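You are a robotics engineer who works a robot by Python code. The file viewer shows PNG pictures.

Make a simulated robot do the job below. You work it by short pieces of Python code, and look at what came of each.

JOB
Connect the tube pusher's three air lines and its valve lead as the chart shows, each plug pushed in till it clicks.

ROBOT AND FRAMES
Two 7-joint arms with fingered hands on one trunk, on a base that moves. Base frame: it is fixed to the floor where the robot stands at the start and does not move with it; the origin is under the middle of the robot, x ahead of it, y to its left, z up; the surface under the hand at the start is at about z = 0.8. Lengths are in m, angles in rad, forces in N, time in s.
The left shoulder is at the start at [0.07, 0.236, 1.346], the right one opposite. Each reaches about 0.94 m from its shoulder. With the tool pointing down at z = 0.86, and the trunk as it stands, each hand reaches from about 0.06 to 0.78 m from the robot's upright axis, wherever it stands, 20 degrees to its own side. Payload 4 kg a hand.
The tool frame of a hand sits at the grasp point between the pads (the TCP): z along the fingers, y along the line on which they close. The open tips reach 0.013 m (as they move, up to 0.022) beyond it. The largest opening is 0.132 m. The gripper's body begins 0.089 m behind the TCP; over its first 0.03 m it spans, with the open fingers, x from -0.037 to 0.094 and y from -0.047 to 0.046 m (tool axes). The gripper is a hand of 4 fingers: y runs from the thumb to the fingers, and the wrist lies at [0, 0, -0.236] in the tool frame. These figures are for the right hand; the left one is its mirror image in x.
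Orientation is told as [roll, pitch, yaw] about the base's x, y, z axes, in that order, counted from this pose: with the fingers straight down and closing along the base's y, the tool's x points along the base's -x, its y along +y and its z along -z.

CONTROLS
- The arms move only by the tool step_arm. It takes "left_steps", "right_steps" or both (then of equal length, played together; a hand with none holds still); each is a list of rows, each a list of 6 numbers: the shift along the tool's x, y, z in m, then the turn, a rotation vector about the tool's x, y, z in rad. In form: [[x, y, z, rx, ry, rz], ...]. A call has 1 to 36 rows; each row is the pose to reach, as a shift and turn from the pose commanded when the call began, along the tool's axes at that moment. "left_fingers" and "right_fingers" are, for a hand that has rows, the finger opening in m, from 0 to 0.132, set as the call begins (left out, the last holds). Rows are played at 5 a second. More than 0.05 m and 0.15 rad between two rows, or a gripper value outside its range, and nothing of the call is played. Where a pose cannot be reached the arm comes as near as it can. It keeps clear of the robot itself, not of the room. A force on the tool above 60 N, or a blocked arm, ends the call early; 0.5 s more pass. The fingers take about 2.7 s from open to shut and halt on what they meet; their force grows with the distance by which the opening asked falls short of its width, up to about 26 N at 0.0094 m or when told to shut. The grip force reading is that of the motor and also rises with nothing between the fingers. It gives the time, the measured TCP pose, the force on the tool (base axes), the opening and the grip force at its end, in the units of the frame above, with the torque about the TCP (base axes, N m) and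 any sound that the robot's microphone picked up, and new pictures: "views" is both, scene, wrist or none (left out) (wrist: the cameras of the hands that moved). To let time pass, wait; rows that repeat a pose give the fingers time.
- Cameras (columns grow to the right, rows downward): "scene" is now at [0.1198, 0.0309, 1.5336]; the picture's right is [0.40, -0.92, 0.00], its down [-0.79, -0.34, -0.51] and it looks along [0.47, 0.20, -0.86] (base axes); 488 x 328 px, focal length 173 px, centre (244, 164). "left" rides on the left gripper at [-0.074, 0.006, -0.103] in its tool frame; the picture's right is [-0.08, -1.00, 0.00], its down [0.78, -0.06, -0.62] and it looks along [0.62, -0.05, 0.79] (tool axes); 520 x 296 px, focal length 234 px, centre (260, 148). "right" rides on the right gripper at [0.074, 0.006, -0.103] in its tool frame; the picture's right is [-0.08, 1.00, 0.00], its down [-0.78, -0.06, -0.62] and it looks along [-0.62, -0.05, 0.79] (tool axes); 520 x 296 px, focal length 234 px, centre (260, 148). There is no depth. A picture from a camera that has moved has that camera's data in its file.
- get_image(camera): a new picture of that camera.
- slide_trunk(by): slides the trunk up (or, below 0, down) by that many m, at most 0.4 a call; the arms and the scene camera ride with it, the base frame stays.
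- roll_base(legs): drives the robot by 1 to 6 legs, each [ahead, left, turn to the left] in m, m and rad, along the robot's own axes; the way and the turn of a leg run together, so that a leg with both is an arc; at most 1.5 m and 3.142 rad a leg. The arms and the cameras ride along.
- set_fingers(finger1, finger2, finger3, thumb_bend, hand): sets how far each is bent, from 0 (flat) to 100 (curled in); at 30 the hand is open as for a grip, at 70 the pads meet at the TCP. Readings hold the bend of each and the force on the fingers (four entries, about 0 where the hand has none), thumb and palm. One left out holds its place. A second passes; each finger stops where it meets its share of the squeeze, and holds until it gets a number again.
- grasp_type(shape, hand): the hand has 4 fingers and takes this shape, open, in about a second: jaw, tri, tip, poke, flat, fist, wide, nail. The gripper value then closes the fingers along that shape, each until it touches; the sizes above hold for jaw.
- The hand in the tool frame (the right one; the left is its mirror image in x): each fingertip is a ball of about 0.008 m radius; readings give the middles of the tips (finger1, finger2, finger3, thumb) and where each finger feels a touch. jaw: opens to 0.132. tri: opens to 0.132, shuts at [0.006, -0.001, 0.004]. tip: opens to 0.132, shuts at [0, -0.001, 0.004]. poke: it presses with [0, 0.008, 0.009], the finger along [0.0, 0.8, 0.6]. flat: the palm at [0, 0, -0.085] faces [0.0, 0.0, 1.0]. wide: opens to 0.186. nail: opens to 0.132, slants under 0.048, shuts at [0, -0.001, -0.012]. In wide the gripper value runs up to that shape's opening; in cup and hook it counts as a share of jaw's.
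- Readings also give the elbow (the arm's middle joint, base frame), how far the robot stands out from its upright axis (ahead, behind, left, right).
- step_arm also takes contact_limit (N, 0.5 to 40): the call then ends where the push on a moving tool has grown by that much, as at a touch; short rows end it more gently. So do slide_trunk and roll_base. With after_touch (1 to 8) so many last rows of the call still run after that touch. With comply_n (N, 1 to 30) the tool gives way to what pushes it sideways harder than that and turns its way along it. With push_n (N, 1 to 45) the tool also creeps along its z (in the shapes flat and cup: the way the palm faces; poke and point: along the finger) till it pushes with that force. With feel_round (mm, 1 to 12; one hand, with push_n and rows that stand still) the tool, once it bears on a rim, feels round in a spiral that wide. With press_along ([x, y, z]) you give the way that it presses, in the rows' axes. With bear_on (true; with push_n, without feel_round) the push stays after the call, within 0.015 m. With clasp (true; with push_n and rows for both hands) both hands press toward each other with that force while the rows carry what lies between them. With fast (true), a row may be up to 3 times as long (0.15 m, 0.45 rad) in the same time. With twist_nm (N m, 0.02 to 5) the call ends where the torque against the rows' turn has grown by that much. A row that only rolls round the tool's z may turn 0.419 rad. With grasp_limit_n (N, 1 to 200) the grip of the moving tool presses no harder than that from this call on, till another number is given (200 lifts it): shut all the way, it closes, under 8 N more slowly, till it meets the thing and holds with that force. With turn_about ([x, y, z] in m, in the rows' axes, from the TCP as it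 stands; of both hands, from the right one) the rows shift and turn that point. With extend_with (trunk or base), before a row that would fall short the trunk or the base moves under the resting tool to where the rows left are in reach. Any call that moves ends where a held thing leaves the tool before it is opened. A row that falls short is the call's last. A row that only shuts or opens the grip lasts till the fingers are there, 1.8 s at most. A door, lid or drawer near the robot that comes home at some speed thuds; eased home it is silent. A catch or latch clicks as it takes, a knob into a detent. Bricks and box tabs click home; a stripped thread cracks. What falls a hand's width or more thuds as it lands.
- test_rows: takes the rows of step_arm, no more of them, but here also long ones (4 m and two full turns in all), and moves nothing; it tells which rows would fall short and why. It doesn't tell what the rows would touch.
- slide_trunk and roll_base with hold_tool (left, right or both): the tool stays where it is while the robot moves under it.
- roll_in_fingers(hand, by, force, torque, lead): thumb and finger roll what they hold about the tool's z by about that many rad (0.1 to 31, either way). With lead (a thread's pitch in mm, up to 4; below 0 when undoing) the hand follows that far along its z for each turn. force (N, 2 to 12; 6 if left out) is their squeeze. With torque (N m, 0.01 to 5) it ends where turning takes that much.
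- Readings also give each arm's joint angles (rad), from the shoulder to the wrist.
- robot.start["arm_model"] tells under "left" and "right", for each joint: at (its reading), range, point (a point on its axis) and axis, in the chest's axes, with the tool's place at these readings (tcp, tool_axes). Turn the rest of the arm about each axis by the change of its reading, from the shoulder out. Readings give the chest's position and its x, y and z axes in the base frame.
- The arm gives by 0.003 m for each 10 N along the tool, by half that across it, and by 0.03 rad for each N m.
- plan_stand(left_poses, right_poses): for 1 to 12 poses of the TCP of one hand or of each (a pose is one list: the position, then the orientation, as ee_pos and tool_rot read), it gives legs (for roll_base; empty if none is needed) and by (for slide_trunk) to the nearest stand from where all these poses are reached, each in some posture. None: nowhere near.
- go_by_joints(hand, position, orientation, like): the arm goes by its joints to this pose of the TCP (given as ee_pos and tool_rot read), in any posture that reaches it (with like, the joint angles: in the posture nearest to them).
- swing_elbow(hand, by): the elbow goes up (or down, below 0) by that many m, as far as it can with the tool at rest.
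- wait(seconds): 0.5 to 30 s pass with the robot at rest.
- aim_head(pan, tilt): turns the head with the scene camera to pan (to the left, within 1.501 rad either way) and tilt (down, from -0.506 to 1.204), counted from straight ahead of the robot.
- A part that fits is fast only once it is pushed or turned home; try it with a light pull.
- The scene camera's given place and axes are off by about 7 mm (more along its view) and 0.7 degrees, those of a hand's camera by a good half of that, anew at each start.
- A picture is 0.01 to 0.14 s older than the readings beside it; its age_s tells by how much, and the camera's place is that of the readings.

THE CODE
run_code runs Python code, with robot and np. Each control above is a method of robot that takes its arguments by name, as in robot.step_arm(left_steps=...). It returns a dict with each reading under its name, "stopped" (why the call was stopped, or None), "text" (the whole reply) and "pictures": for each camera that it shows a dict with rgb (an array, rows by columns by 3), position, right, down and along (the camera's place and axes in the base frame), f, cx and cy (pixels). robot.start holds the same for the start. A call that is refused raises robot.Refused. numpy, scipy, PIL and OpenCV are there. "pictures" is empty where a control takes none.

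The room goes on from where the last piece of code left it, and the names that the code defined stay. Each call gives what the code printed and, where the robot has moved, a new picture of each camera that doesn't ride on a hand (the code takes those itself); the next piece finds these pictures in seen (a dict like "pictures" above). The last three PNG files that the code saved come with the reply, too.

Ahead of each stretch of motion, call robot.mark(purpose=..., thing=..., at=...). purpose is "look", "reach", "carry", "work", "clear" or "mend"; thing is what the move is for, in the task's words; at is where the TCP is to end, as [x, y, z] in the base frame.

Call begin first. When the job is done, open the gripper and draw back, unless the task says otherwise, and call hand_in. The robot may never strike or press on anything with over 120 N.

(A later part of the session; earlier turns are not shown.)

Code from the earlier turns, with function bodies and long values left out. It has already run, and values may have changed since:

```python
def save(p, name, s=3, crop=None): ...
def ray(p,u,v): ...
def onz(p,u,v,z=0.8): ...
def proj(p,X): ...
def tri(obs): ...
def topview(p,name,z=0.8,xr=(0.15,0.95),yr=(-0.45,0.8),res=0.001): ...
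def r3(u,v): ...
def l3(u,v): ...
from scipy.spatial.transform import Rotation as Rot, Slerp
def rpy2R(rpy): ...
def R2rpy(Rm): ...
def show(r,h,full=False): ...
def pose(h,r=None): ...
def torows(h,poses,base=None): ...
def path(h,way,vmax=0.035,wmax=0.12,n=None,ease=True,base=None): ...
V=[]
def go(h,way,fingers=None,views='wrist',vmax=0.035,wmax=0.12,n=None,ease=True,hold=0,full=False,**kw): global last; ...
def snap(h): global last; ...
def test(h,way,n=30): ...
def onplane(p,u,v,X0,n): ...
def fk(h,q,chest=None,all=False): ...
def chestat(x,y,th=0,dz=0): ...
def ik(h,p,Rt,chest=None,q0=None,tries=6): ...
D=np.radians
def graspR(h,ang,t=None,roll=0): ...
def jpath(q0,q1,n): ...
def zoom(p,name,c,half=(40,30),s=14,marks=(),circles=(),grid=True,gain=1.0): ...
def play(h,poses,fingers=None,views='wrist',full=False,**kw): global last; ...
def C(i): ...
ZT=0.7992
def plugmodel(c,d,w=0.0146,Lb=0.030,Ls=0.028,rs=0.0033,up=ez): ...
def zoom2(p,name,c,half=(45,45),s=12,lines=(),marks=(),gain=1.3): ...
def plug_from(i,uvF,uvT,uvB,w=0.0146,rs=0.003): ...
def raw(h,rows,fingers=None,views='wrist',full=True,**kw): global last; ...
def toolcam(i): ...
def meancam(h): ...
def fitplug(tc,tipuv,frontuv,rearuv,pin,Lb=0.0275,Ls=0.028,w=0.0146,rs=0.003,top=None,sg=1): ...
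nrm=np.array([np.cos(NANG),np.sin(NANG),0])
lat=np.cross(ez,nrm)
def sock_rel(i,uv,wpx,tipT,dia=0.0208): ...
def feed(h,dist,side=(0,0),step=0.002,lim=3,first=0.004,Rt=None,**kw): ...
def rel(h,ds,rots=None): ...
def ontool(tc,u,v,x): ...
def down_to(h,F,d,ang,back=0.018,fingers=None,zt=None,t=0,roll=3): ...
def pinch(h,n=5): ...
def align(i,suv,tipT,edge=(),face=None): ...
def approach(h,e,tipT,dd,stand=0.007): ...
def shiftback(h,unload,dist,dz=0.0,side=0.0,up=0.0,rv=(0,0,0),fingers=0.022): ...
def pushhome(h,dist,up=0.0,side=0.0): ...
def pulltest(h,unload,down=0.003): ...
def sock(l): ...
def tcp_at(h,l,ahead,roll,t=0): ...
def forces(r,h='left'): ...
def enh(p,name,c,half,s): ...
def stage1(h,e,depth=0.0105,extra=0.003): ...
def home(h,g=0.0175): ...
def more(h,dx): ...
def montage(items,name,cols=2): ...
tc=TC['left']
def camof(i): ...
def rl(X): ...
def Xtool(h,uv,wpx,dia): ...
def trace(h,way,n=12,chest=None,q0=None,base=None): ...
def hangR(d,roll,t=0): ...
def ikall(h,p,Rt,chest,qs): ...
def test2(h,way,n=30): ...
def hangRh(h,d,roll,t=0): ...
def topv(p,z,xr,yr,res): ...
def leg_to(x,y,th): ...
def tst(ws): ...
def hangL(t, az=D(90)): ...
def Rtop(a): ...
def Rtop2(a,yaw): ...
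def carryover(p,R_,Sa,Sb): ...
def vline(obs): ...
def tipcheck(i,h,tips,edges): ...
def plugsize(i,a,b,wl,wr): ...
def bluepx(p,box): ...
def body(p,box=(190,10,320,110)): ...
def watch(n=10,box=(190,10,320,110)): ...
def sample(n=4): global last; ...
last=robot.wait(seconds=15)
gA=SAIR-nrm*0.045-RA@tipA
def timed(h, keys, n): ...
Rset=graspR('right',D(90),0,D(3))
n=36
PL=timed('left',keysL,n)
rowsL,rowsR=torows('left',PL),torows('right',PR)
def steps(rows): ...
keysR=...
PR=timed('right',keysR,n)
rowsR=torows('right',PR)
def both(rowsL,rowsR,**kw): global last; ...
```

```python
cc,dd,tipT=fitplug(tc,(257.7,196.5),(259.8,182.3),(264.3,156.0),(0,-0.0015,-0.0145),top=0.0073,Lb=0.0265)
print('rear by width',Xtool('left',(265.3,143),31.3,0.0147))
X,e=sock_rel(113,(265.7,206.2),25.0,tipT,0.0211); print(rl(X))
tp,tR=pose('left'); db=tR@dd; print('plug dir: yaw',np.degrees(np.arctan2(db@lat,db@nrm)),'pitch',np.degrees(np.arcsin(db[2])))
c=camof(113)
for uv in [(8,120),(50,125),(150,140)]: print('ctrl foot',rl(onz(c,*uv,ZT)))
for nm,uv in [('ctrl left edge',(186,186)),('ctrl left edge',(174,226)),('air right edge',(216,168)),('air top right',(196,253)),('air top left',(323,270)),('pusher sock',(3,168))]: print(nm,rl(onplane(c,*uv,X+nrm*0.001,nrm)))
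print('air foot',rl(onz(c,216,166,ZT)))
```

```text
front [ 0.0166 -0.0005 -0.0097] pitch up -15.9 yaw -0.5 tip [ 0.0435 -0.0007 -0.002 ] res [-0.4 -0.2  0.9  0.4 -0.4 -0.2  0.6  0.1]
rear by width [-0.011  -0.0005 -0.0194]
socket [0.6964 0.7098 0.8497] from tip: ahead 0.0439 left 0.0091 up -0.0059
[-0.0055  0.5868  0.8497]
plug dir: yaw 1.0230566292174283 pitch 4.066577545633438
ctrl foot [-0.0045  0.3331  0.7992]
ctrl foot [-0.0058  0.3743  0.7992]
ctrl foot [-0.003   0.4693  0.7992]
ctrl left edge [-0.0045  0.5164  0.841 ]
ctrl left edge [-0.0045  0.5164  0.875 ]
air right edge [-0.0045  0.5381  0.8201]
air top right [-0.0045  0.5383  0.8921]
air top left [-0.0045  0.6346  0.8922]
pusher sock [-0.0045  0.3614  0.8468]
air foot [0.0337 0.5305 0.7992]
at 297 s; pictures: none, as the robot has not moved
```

```python
robot.mark(purpose='work',thing='blue plug into air supply AIR',at=[0.66,0.714,0.845])
r=approach('left',[0.044,0.009,-0.006],tipT,dd,stand=0.008)
zoom(V[-1],'b.png',(262,175),(40,40),11,gain=1.3)
montage([(i,(262,165),(45,45),7,1.4) for i in (66,67,68,69,70,71)],'a.png',3)
for i in (66,67,68,69,70,71): print(i,rl(V[i]['tcp'][0]),np.degrees(R2rpy(V[i]['tcp'][1])).round(1))
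```

```text
t 298.2 stopped None
left pos [0.6468, 0.7118, 0.8368] rot [0.092, 0.278, 3.066] F [-0.4, 0.0, 0.2] M [-0.02, -0.02, 0.01] open 0.0094 grip 15.3
   q [1.412, 0.859, -2.032, 1.087, -0.712, 0.241, 0.054] elbow [0.3198, 0.6891, 1.2849]
   tips [[-0.0233, 0.0779, 0.0048], [0.0001, 0.0111, -0.0116], [0.0223, 0.078, 0.0046], [0.0, -0.0147, -0.0128]] bend [26.0, 73.0, 26.0, 56.0] ff [0.1, 13.6, 0.0, 0.0, 13.4, 0.0]
  > left_touch: [-, [0.0003, 0.0061, -0.012], -, [0.0, -0.0094, -0.0135]]
  > right_touch: [-, [0.0005, 0.0054, -0.0113], -, [0.0003, -0.0086, -0.0116]]
  > left joints allow a turn about the tool's z of: [3.316, -6.283]
   rows 6 miss [-0.0004 -0.001   0.001 ]
   view 115
b.png origin 222 135 scale 11
_t.png origin 217 120 scale 7
_t.png origin 217 120 scale 7
_t.png origin 217 120 scale 7
_t.png origin 217 120 scale 7
_t.png origin 217 120 scale 7
_t.png origin 217 120 scale 7
66 [-0.0534  0.2103  0.8355] [  3.8  -2.2 175. ]
67 [-0.0383  0.2084  0.8371] [  3.9  -2.1 174.9]
68 [-0.0557  0.2086  0.8411] [  4.1   3.4 175.4]
69 [-0.0415  0.2076  0.8428] [  4.    3.2 175.2]
70 [-0.0393  0.2083  0.8428] [  4.    2.9 175.1]
71 [-0.0402  0.2085  0.842 ] [  4.1   3.6 175.5]
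at 298 s; pictures: scene, b.png, _t.png, a.png
```

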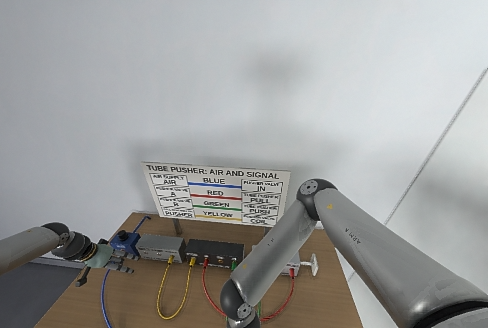

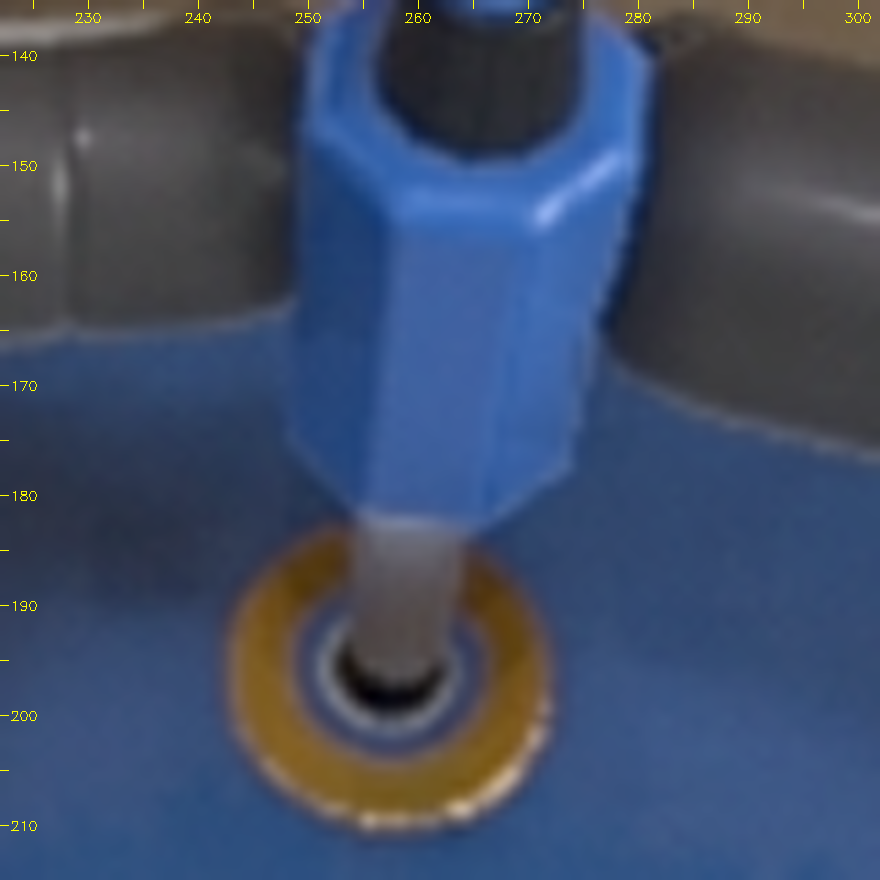

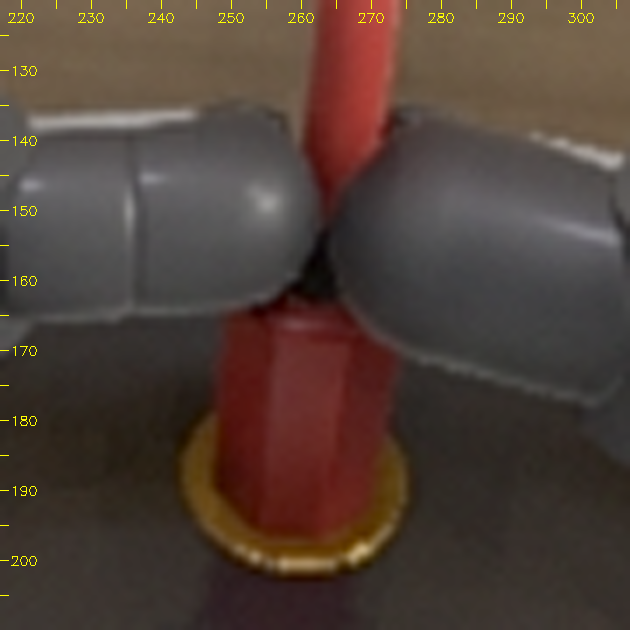

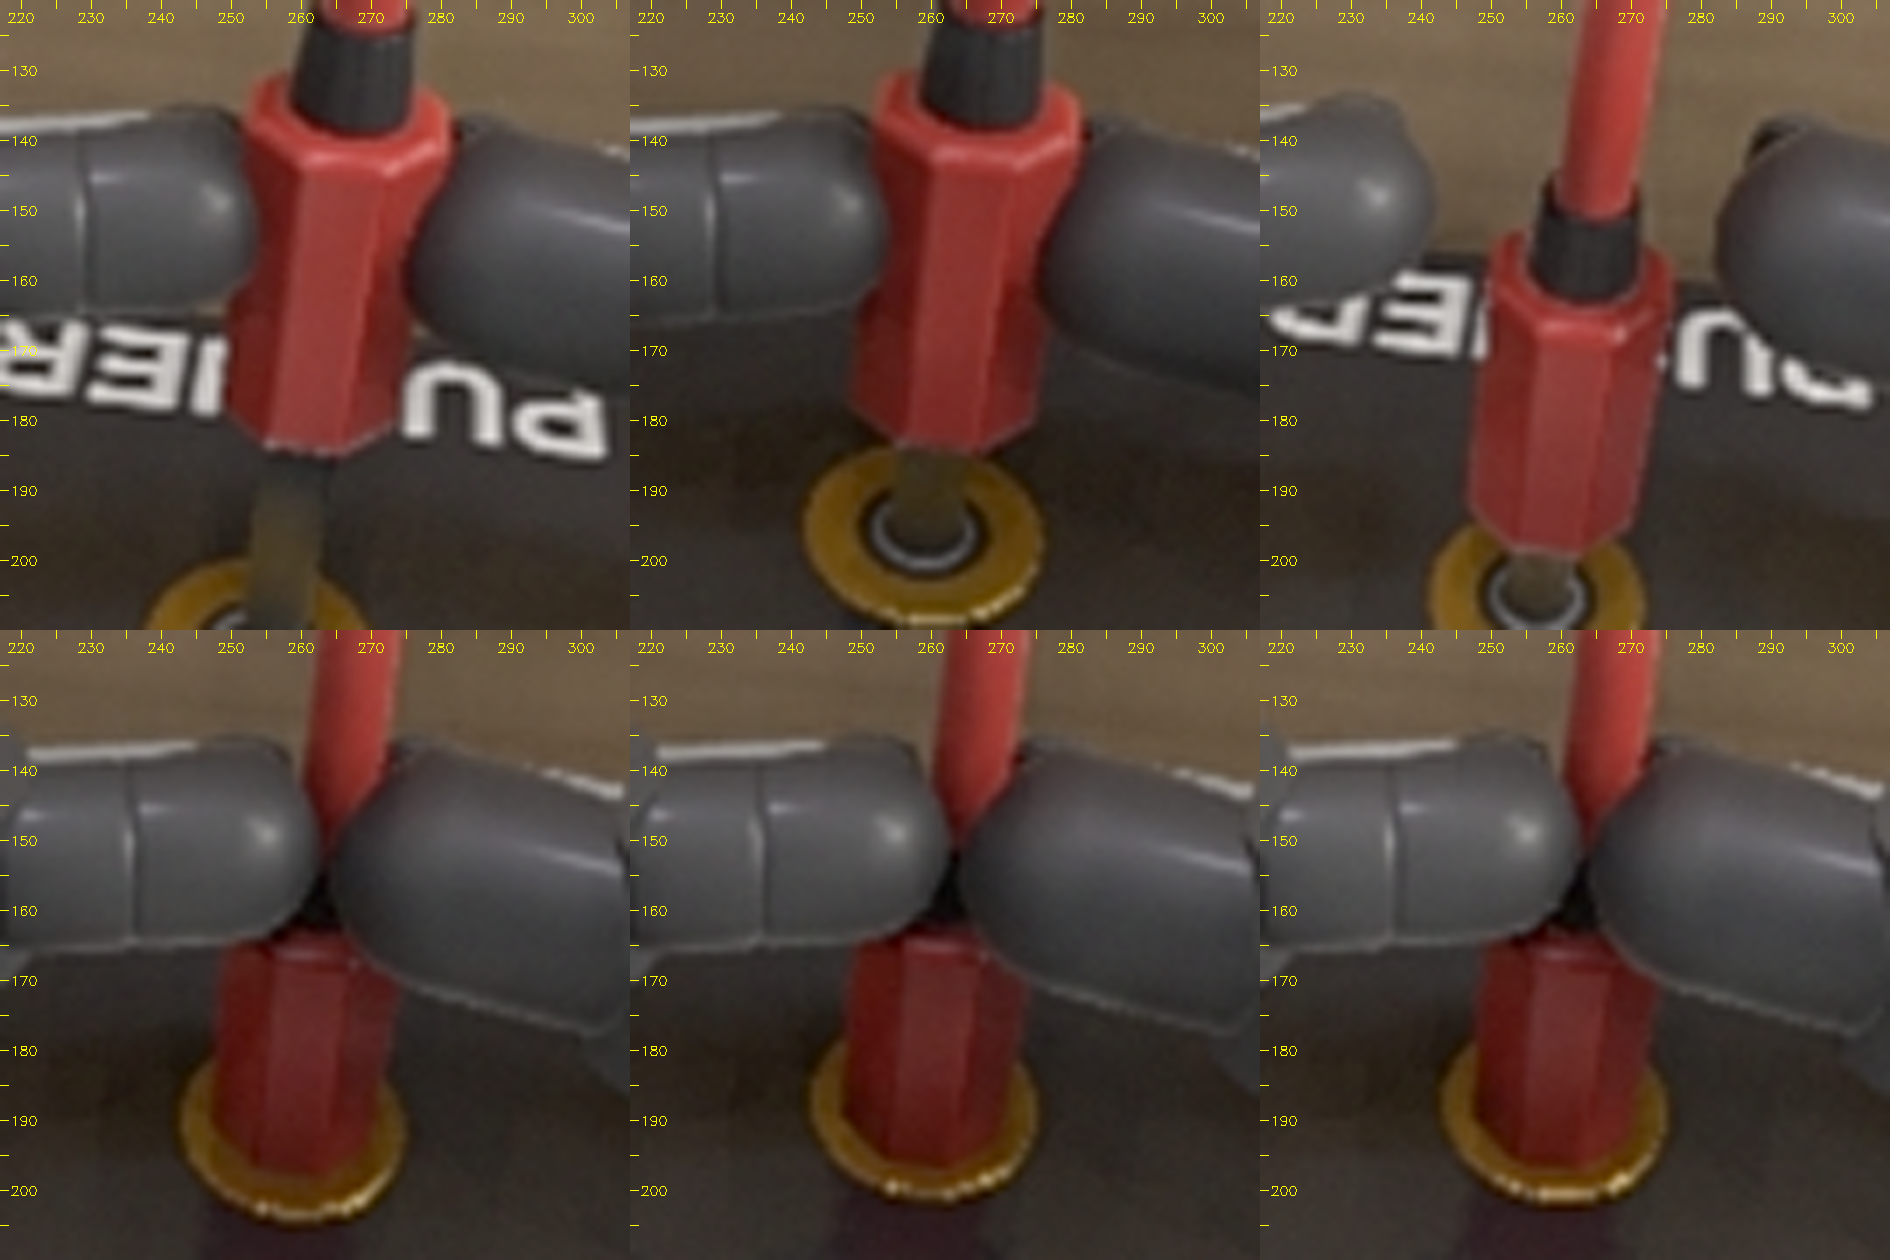

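```python
print('regrip target',Xtool('left',(262.6,158.5),26.3,0.0147))
X,e=sock_rel(115,(257.5,195.7),29.6,tipT,0.0211); print(rl(X)); ee=[e@nrm,e@lat,e[2]]
assert abs(ee[1])<0.002 and abs(ee[2])<0.0025
r=stage1('left',[ee[0],ee[1],ee[2]+0.0003])
zoom(V[-1],'b.png',(262,170),(40,40),11,gain=1.3)
```

```text
regrip target [ 0.0084 -0.001  -0.0081]
socket [0.6984 0.7088 0.8484] from tip: ahead 0.0103 left 0.0002 up -0.0022
[-0.0034  0.586   0.8484]
t 301.2 stopped stopped in row 10 (left hand): the force on the tool changed by as much as was asked; the commanded pose now lies on the row's line, as far along as the tool got
left pos [0.6637, 0.7104, 0.8332] rot [0.092, 0.274, 3.066] F [-2.1, 0.0, 0.4] M [0.04, -0.04, 0.03] open 0.0095 grip 15.1
   q [1.396, 0.792, -2.03, 0.984, -0.721, 0.288, 0.044] elbow [0.3359, 0.6751, 1.2782]
   tips [[-0.0233, 0.0779, 0.0048], [0.0001, 0.0111, -0.0116], [0.0223, 0.078, 0.0046], [0.0, -0.0147, -0.0128]] bend [26.0, 73.0, 26.0, 56.0] ff [0.1, 14.9, 0.0, 0.0, 13.8, 0.0]
  > left_touch: [-, [0.0004, 0.0056, -0.0118], -, [0.0002, -0.0088, -0.0131]]
  > right_touch: [-, [-0.0005, 0.0061, -0.0115], -, [-0.0002, -0.0097, -0.012]]
  > left joints allow a turn about the tool's z of: [3.316, -6.283]
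  > stopped in row 10 (left hand): the force on the tool changed by as much as was asked; the commanded pose now lies on the row's line, as far along as the tool got
   view 116
F ahead -2.1 left -0.2 up 0.4 heard None
went 0.016956748840437883 of which in 0.00667003088542608
b.png origin 222 130 scale 11
at 301 s; pictures: scene, b.png
```

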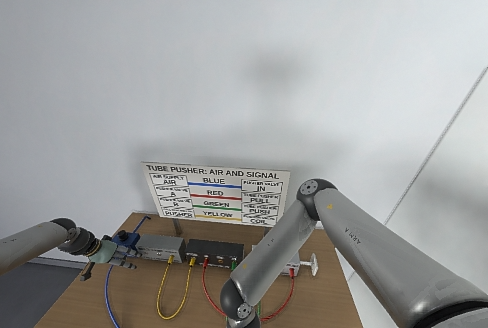

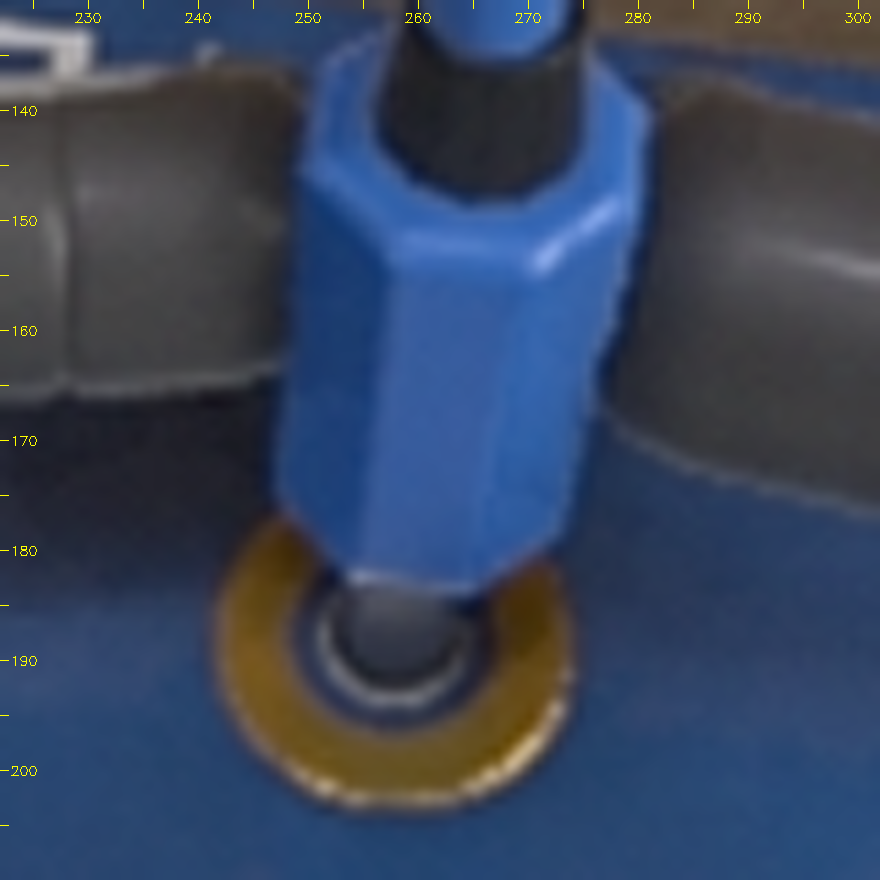

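```python
r=raw('left',rel('left',[(0.002,0,0.001),(0.005,0,0.0016),(0.008,0,0.002)])); forces(r)
zoom(V[-1],'b.png',(262,170),(40,40),11,gain=1.3)
```

```text
t 302.2 stopped None
left pos [0.6668, 0.7108, 0.8345] rot [0.091, 0.27, 3.057] F [-12.2, -1.4, 0.2] M [0.05, -0.11, -0.39] open 0.0095 grip 14.9
   q [1.395, 0.768, -2.033, 0.949, -0.73, 0.307, 0.031] elbow [0.3419, 0.6703, 1.2757]
   tips [[-0.0233, 0.0779, 0.0048], [0.0, 0.0109, -0.0114], [0.0223, 0.078, 0.0046], [0.0, -0.0147, -0.0128]] bend [26.0, 73.0, 26.0, 56.0] ff [0.0, 15.1, 5.1, 0.1, 13.4, 0.0]
  > left_touch: [-, [0.0, 0.0058, -0.0125], [0.0288, 0.0777, 0.0068], [-0.0001, -0.0095, -0.0133]]
  > right_touch: [-, [0.0, 0.0059, -0.0108], -, [-0.0001, -0.0085, -0.0123]]
  > left joints allow a turn about the tool's z of: [3.316, -6.283]
   view 117
F ahead -12.0 left -2.5 up 0.2 heard None
b.png origin 222 130 scale 11
at 302 s; pictures: scene, b.png
```

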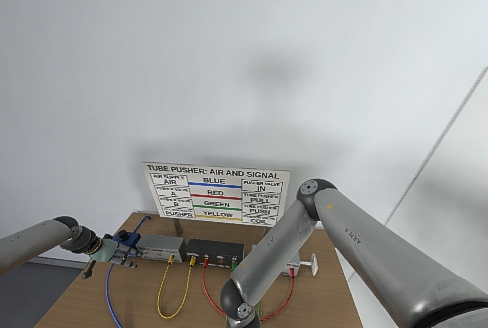

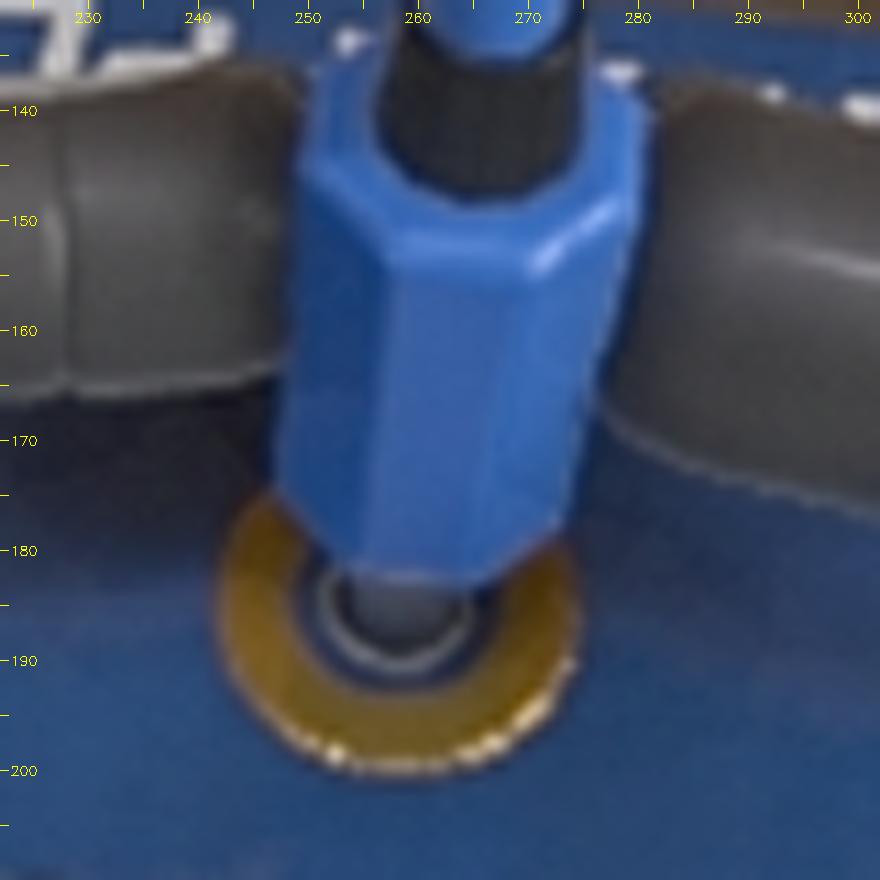

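```python
r=shiftback('left',0.0045,0.021,dz=-0.007,side=-0.0005,up=0.0,rv=(0,D(-11.5),0),fingers=0.021); print(rl(pose('left')[0]))
zoom(V[-1],'b.png',(262,170),(45,45),10,gain=1.3)
```

```text
t 304.4 stopped None
left pos [0.6463, 0.7118, 0.842] rot [0.087, 0.075, 3.044] F [-0.3, 0.4, -0.7] M [0.01, 0.02, -0.01] open 0.0208 grip 0.1
   q [1.44, 0.641, -2.129, 0.794, -0.934, 0.435, -0.003] elbow [0.3774, 0.6409, 1.2819]
   tips [[-0.0232, 0.101, -0.0101], [0.0001, 0.0178, -0.0105], [0.0227, 0.1002, -0.0098], [0.0, -0.0202, -0.0126]] bend [2.0, 70.0, 2.0, 53.0] ff [0.0, 0.0, 0.0, 0.1, 0.0, 0.0]
  > right_touch: [-, [0.0, 0.0059, -0.011], -, [0.0003, -0.009, -0.011]]
  > left joints allow a turn about the tool's z of: [3.316, -3.665]
   view 118
[-0.0555  0.5841  0.842 ]
b.png origin 217 125 scale 10
at 304 s; pictures: scene, b.png
```

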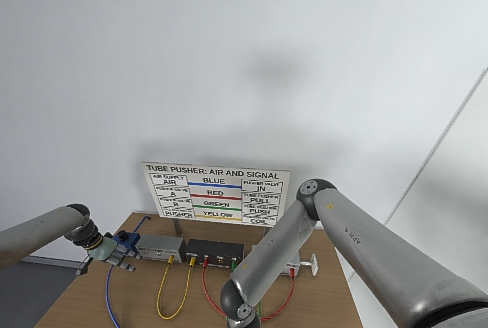

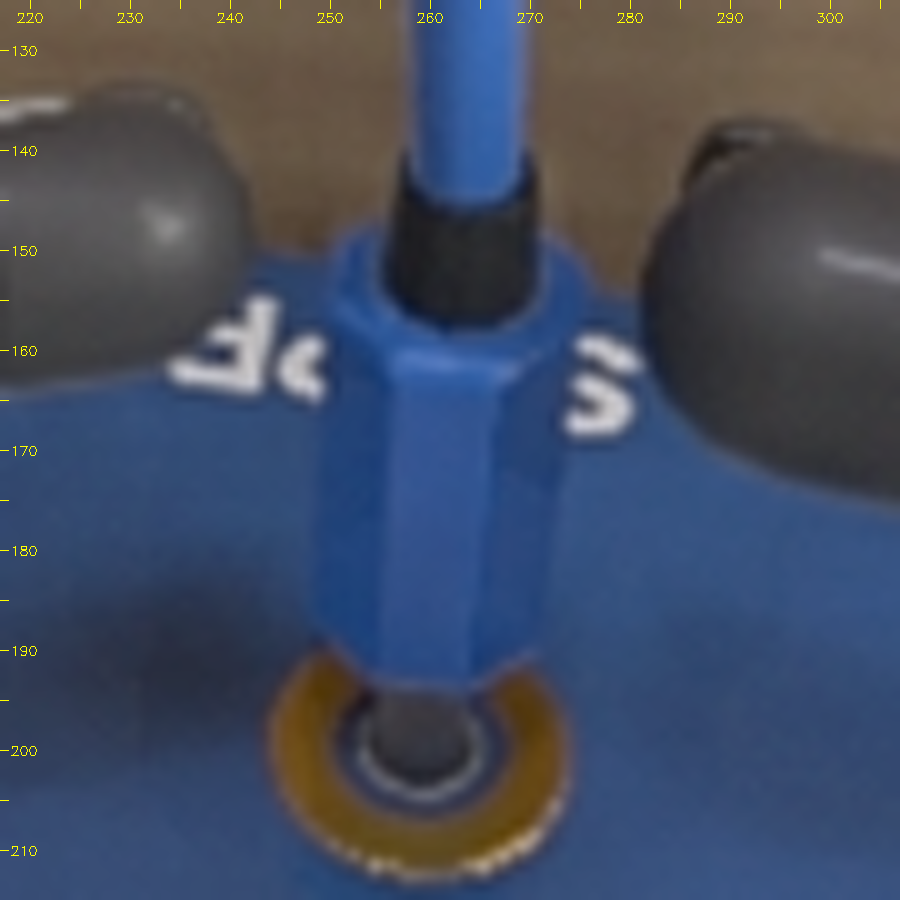

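```python
r=raw('left',[[-0.002,0,0.0014,0,0,0],[-0.0022,0,0.0016,0,0,0]],fingers=0.0,grasp_limit_n=26); forces(r)
zoom(V[-1],'a.png',(262,170),(45,45),10,gain=1.3)
F=np.array(r['left_wrist_force'])
if r['left_finger forces'][1]>5:
    xs=[0.003,0.007,0.011,0.015,0.019]
    r=raw('left',rel('left',[(x,0.0003*(F@lat),0.0003*F[2]+0.0008+x*0.13) for x in xs])); forces(r)
    zoom(V[-1],'b.png',(262,170),(45,45),10,gain=1.3)
```

```text
t 305.3 stopped None
left pos [0.644, 0.7117, 0.8396] rot [0.087, 0.075, 3.044] F [0.6, -0.8, -0.2] M [0.02, 0.01, 0.0] open 0.0064 grip 0.0
   q [1.438, 0.646, -2.128, 0.803, -0.93, 0.428, -0.002] elbow [0.3751, 0.6441, 1.2838]
   tips [[-0.0232, 0.1001, -0.0099], [0.0005, 0.0102, -0.0102], [0.0227, 0.1002, -0.0098], [0.0003, -0.0139, -0.0128]] bend [2.0, 74.0, 3.0, 58.0] ff [0.1, 0.7, 0.1, 0.1, 0.4, 0.0]
  > left_touch: [-, [0.0004, 0.003, -0.0085], -, [0.0023, -0.0048, -0.0102]]
  > right_touch: [-, [0.0005, 0.0054, -0.011], -, [0.0008, -0.0088, -0.0122]]
  > left joints allow a turn about the tool's z of: [3.316, -3.665]
   view 119
F ahead 0.7 left -0.7 up -0.2 heard None
a.png origin 217 125 scale 10
at 305 s; pictures: scene, a.png
```

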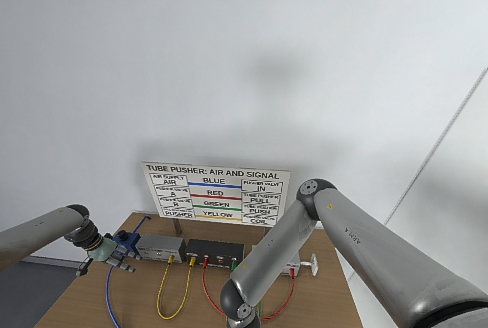

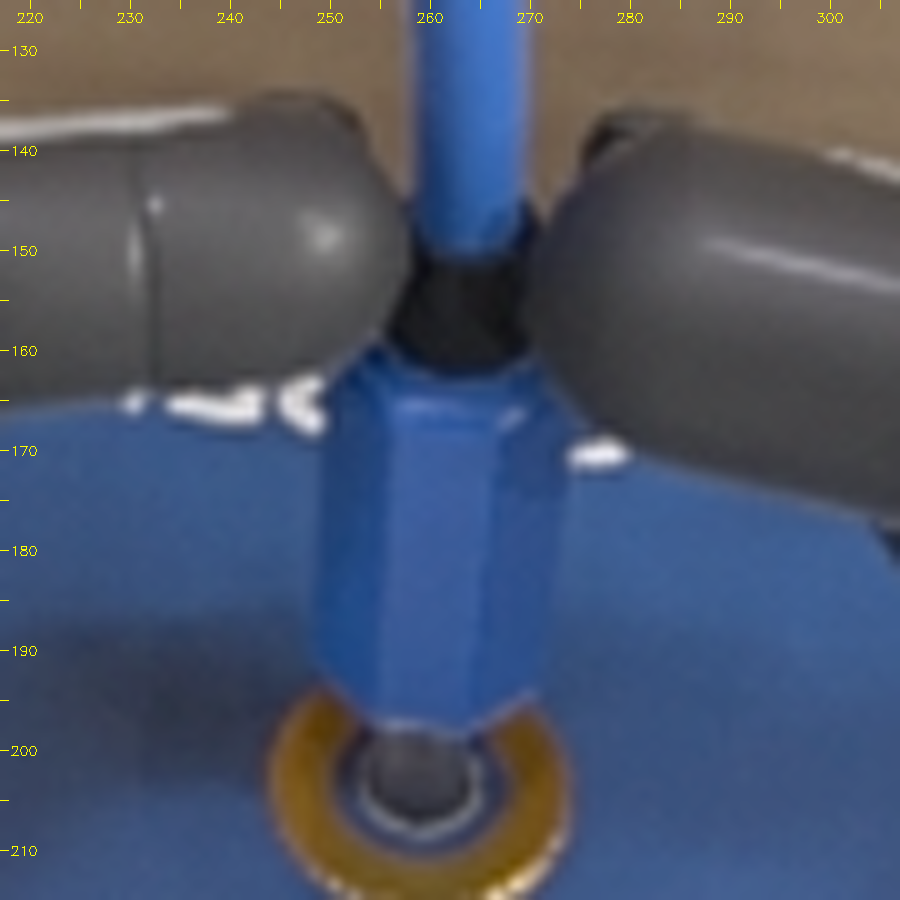

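```python
r=home('left')
zoom(V[-1],'b.png',(262,170),(45,45),10,gain=1.3)
```

```text
t 306.0 stopped None
left pos [0.6438, 0.7119, 0.8395] rot [0.087, 0.075, 3.044] F [-0.4, 0.6, 0.3] M [-0.01, 0.01, 0.0] open 0.0009 grip 26.3
   q [1.438, 0.646, -2.128, 0.805, -0.93, 0.428, -0.002] elbow [0.3751, 0.6441, 1.2838]
   tips [[-0.023, 0.0934, -0.0056], [-0.0006, 0.007, -0.011], [0.023, 0.0922, -0.0031], [0.0003, -0.0119, -0.0141]] bend [10.0, 75.0, 12.0, 90.0] ff [0.1, 15.6, 0.1, 0.0, 17.7, 0.1]
  > left_touch: [-, [0.0013, 0.0015, -0.0081], -, [0.0007, -0.0051, -0.0091]]
  > right_touch: [-, [0.0003, 0.0064, -0.011], -, [-0.0003, -0.0092, -0.0118]]
  > left joints allow a turn about the tool's z of: [3.316, -3.665]
F ahead -0.5 left 0.6 up 0.3 heard None
t 307.5 stopped None
left pos [0.657, 0.7115, 0.8427] rot [0.089, 0.066, 3.049] F [-11.8, -0.7, -2.4] M [0.04, -0.03, 0.05] open 0.0 grip 25.7
   q [1.424, 0.567, -2.159, 0.677, -0.944, 0.501, -0.016] elbow [0.391, 0.6244, 1.2737]
   tips [[-0.0238, 0.0808, 0.0027], [-0.0006, 0.007, -0.011], [0.0228, 0.0841, 0.0017], [0.0003, -0.0119, -0.0141]] bend [24.0, 75.0, 18.0, 90.0] ff [0.0, 20.5, 0.0, 0.0, 20.6, 0.0]
  > left_touch: [-, [0.0024, 0.0008, -0.008], -, [0.0019, -0.0047, -0.0077]]
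  > right_touch: [-, [0.0001, 0.0056, -0.011], -, [0.0005, -0.0094, -0.0121]]
  > left joints allow a turn about the tool's z of: [3.316, -3.491]
   view 120
F ahead -11.7 left -1.8 up -2.4 heard None
b.png origin 217 125 scale 10
at 307 s; pictures: scene, b.png
```

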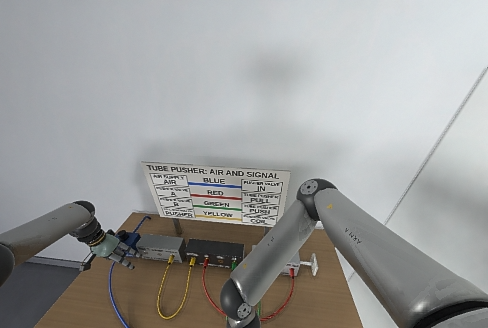

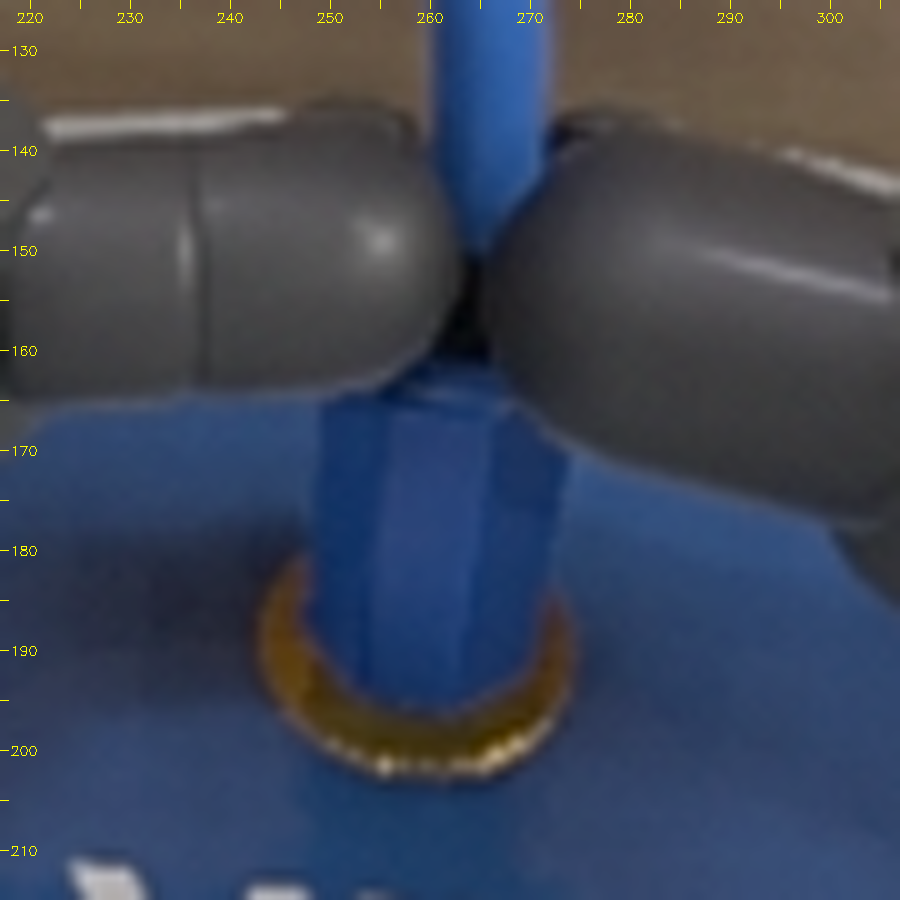

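```python
r=more('left',0.008)
zoom(V[-1],'b.png',(262,170),(45,45),10,gain=1.3)
```

```text
t 308.5 stopped None
left pos [0.6612, 0.7101, 0.8417] rot [0.087, 0.064, 3.05] F [-20.0, -1.1, -1.9] M [0.0, -0.11, 0.03] open 0.0 grip 26.0
   q [1.41, 0.529, -2.178, 0.613, -0.944, 0.539, -0.019] elbow [0.3961, 0.6113, 1.2712]
   tips [[-0.0238, 0.0808, 0.0027], [-0.0006, 0.007, -0.011], [0.0228, 0.0841, 0.0017], [0.0003, -0.0119, -0.0141]] bend [24.0, 75.0, 18.0, 90.0] ff [0.1, 21.6, 0.0, 0.2, 21.4, 0.0]
  > left_touch: [-, [0.0018, 0.002, -0.0075], -, [0.0017, -0.0051, -0.008]]
  > right_touch: [-, [0.0001, 0.0057, -0.0108], -, [0.0006, -0.0089, -0.0114]]
  > left joints allow a turn about the tool's z of: [3.316, -3.316]
  > heard: snap
   view 121
F ahead -19.8 left -3.0 up -1.9 heard snap
b.png origin 217 125 scale 10
at 308 s; pictures: scene, b.png
```

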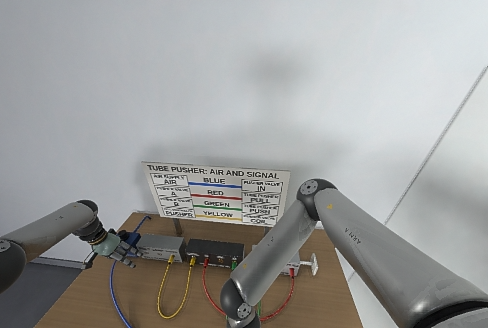

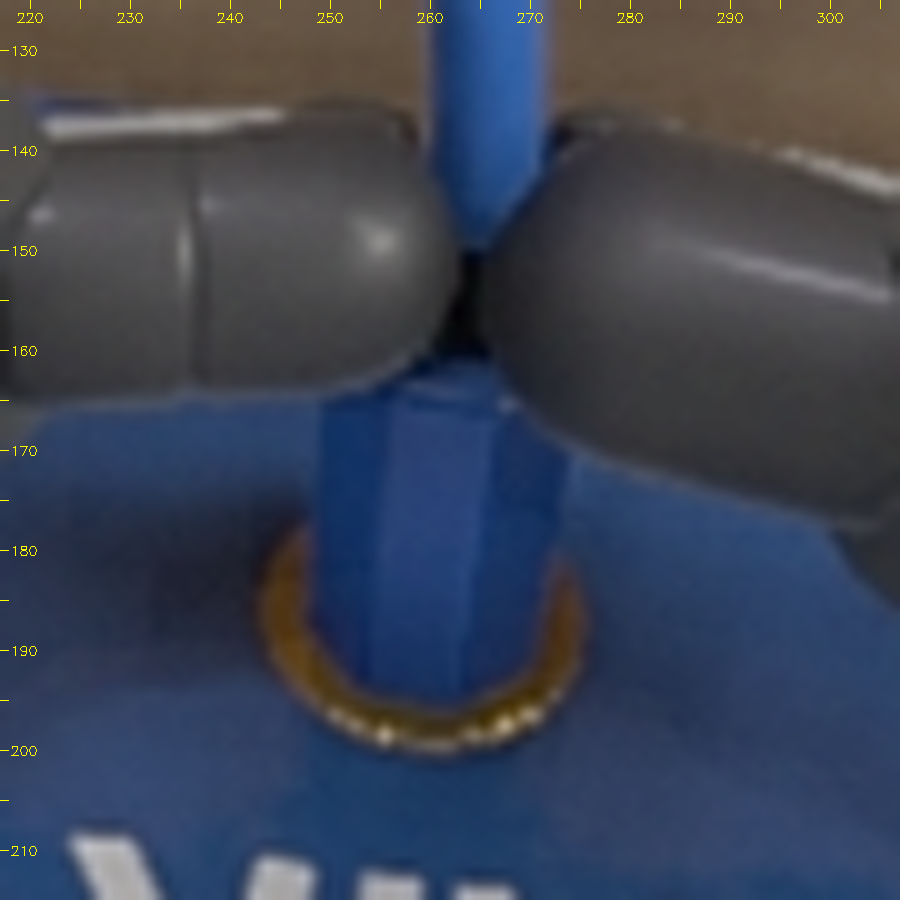

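```python
r=pulltest('left',0.0105,down=0.002); forces(r)
zoom(V[-1],'b.png',(262,170),(45,45),10,gain=1.3)
snap('right'); save(V[-1],'a.png')
```

```text
t 309.4 stopped None
left pos [0.66, 0.7103, 0.8427] rot [0.087, 0.078, 3.043] F [4.0, 0.7, 0.8] M [-0.01, 0.06, 0.0] open 0.0 grip 26.2
   q [1.428, 0.59, -2.138, 0.714, -0.939, 0.471, -0.016] elbow [0.3899, 0.6307, 1.2784]
   tips [[-0.0238, 0.0808, 0.0027], [-0.0006, 0.007, -0.011], [0.0228, 0.0841, 0.0017], [0.0003, -0.0119, -0.0141]] bend [24.0, 75.0, 18.0, 90.0] ff [0.0, 16.4, 0.0, 0.1, 21.2, 0.0]
  > left_touch: [-, [0.0007, 0.0022, -0.0079], -, [0.0022, -0.0061, -0.0082]]
  > right_touch: [-, [0.0002, 0.0064, -0.0108], -, [0.0002, -0.0093, -0.0119]]
  > left joints allow a turn about the tool's z of: [3.316, -3.665]
   view 122
pull 3.91637203908936 heard None
F ahead 3.9 left 1.1 up 0.8 heard None
b.png origin 217 125 scale 10
   view 123
at 309 s; pictures: scene, b.png, a.png
```

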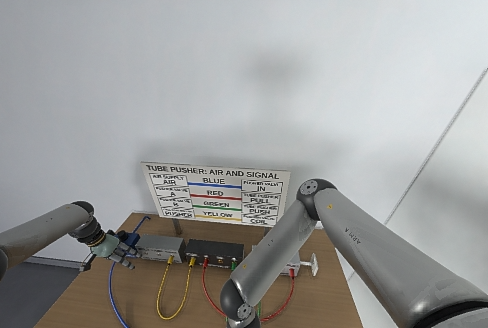

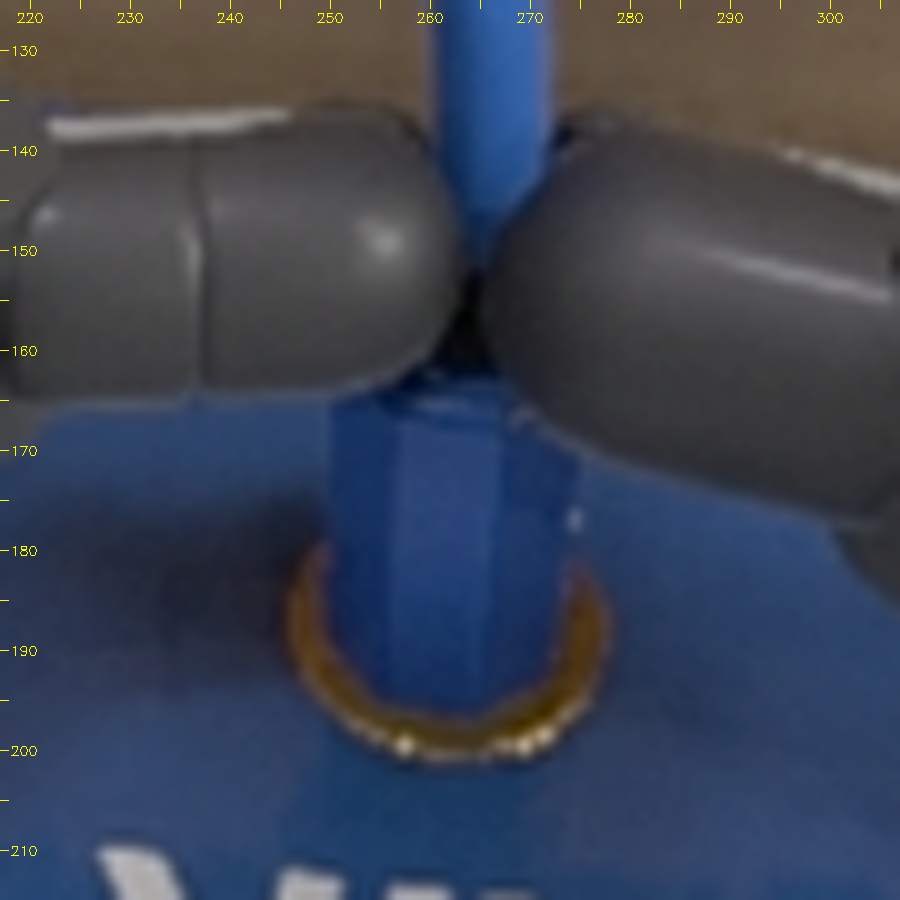

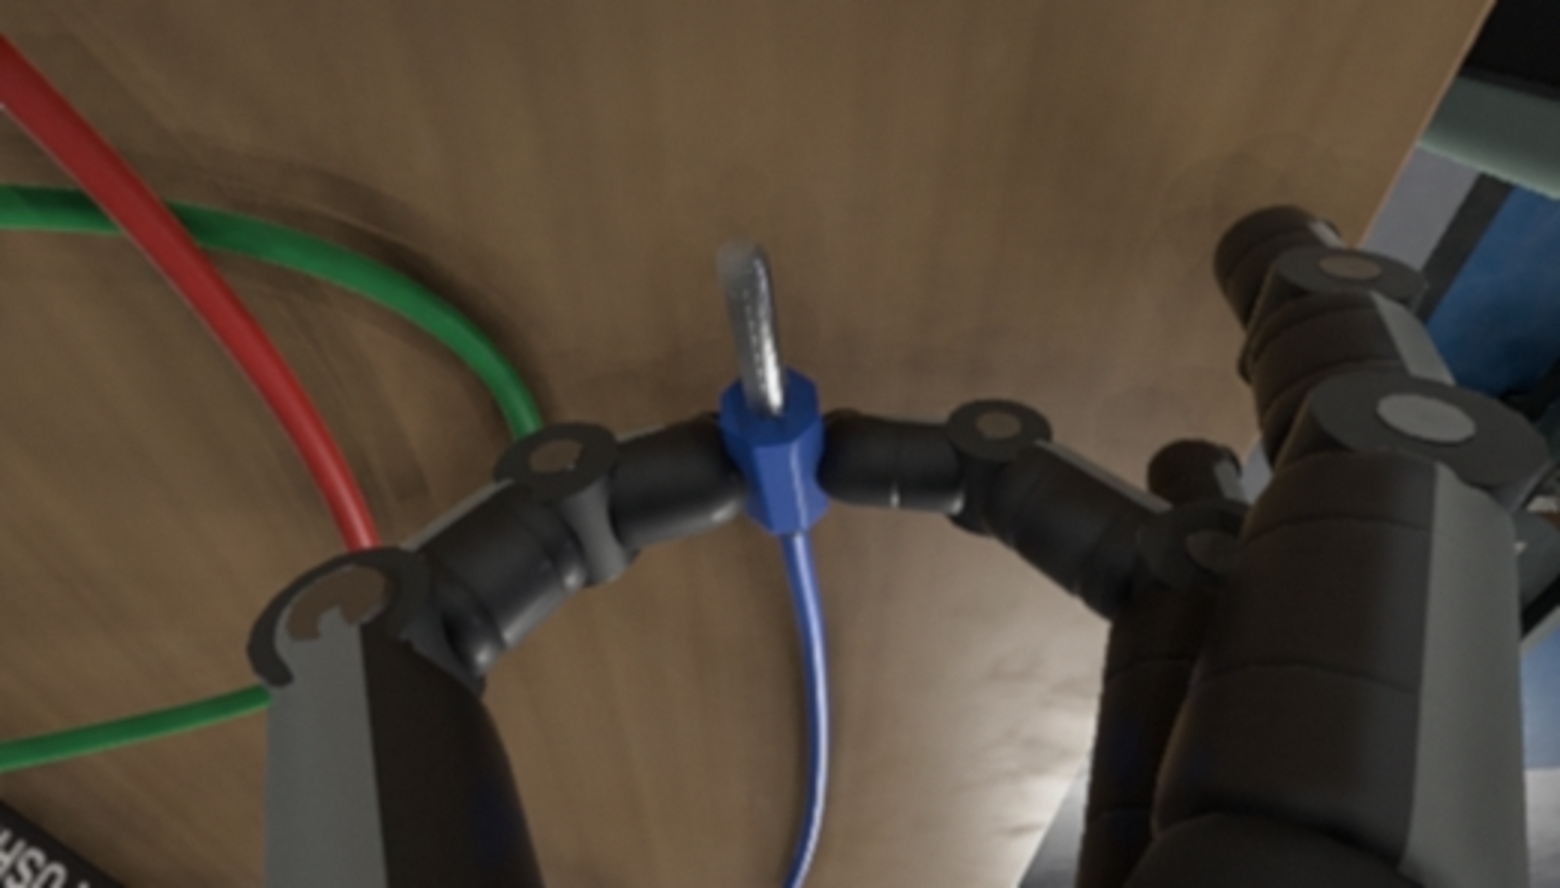

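```python
robot.mark(purpose='carry',thing='blue air line, second plug, onto the table for the left hand',at=[0.39,0.185,0.80])
pr,Rr_=pose('right'); Rs2=graspR('right',D(90),0,D(9)); sl=Slerp([0,1],Rot.from_matrix([Rr_,Rs2]))
ps=[(np.array([0.39,0.18+0.005*min(1,k/3),z]),sl(min(1,(k+1)/3)).as_matrix()) for k,z in enumerate([0.819,0.814,0.809,0.805,0.802,0.800,0.798,0.796])]
r=play('right',ps,contact_limit=2.5,full=True)
save(V[-1],'a.png')
```

```text
t 311.6 stopped stopped in row 8 (right hand): the force on the tool changed by as much as was asked; the commanded pose now lies on the row's line, as far along as the tool got
right pos [0.3887, 0.1861, 0.7999] rot [0.159, 0.002, 1.572] F [0.7, -0.9, 0.7] M [0.06, -0.02, 0.01] open 0.0091 grip 15.3
   q [1.412, 0.14, -2.225, 1.963, -0.922, -0.25, 0.384] elbow [0.5709, -0.0143, 1.2619]
   tips [[0.0226, 0.0782, 0.0031], [0.0004, 0.0107, -0.0128], [-0.0229, 0.0776, 0.0026], [-0.0001, -0.0157, -0.0133]] bend [26.0, 74.0, 26.0, 56.0] ff [0.1, 14.8, 0.0, 0.0, 14.8, 0.0]
  > left_touch: [-, [0.0008, 0.0022, -0.0082], -, [0.0016, -0.0065, -0.0081]]
  > right_touch: [-, [-0.0003, 0.005, -0.0122], -, [0.0007, -0.0085, -0.0127]]
  > right joints allow a turn about the tool's z of: [2.793, -3.491]
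  > stopped in row 8 (right hand): the force on the tool changed by as much as was asked; the commanded pose now lies on the row's line, as far along as the tool got
   rows 8 miss [-0.0013  0.0011  0.0039]
   view 124
at 312 s; pictures: scene, a.png
```

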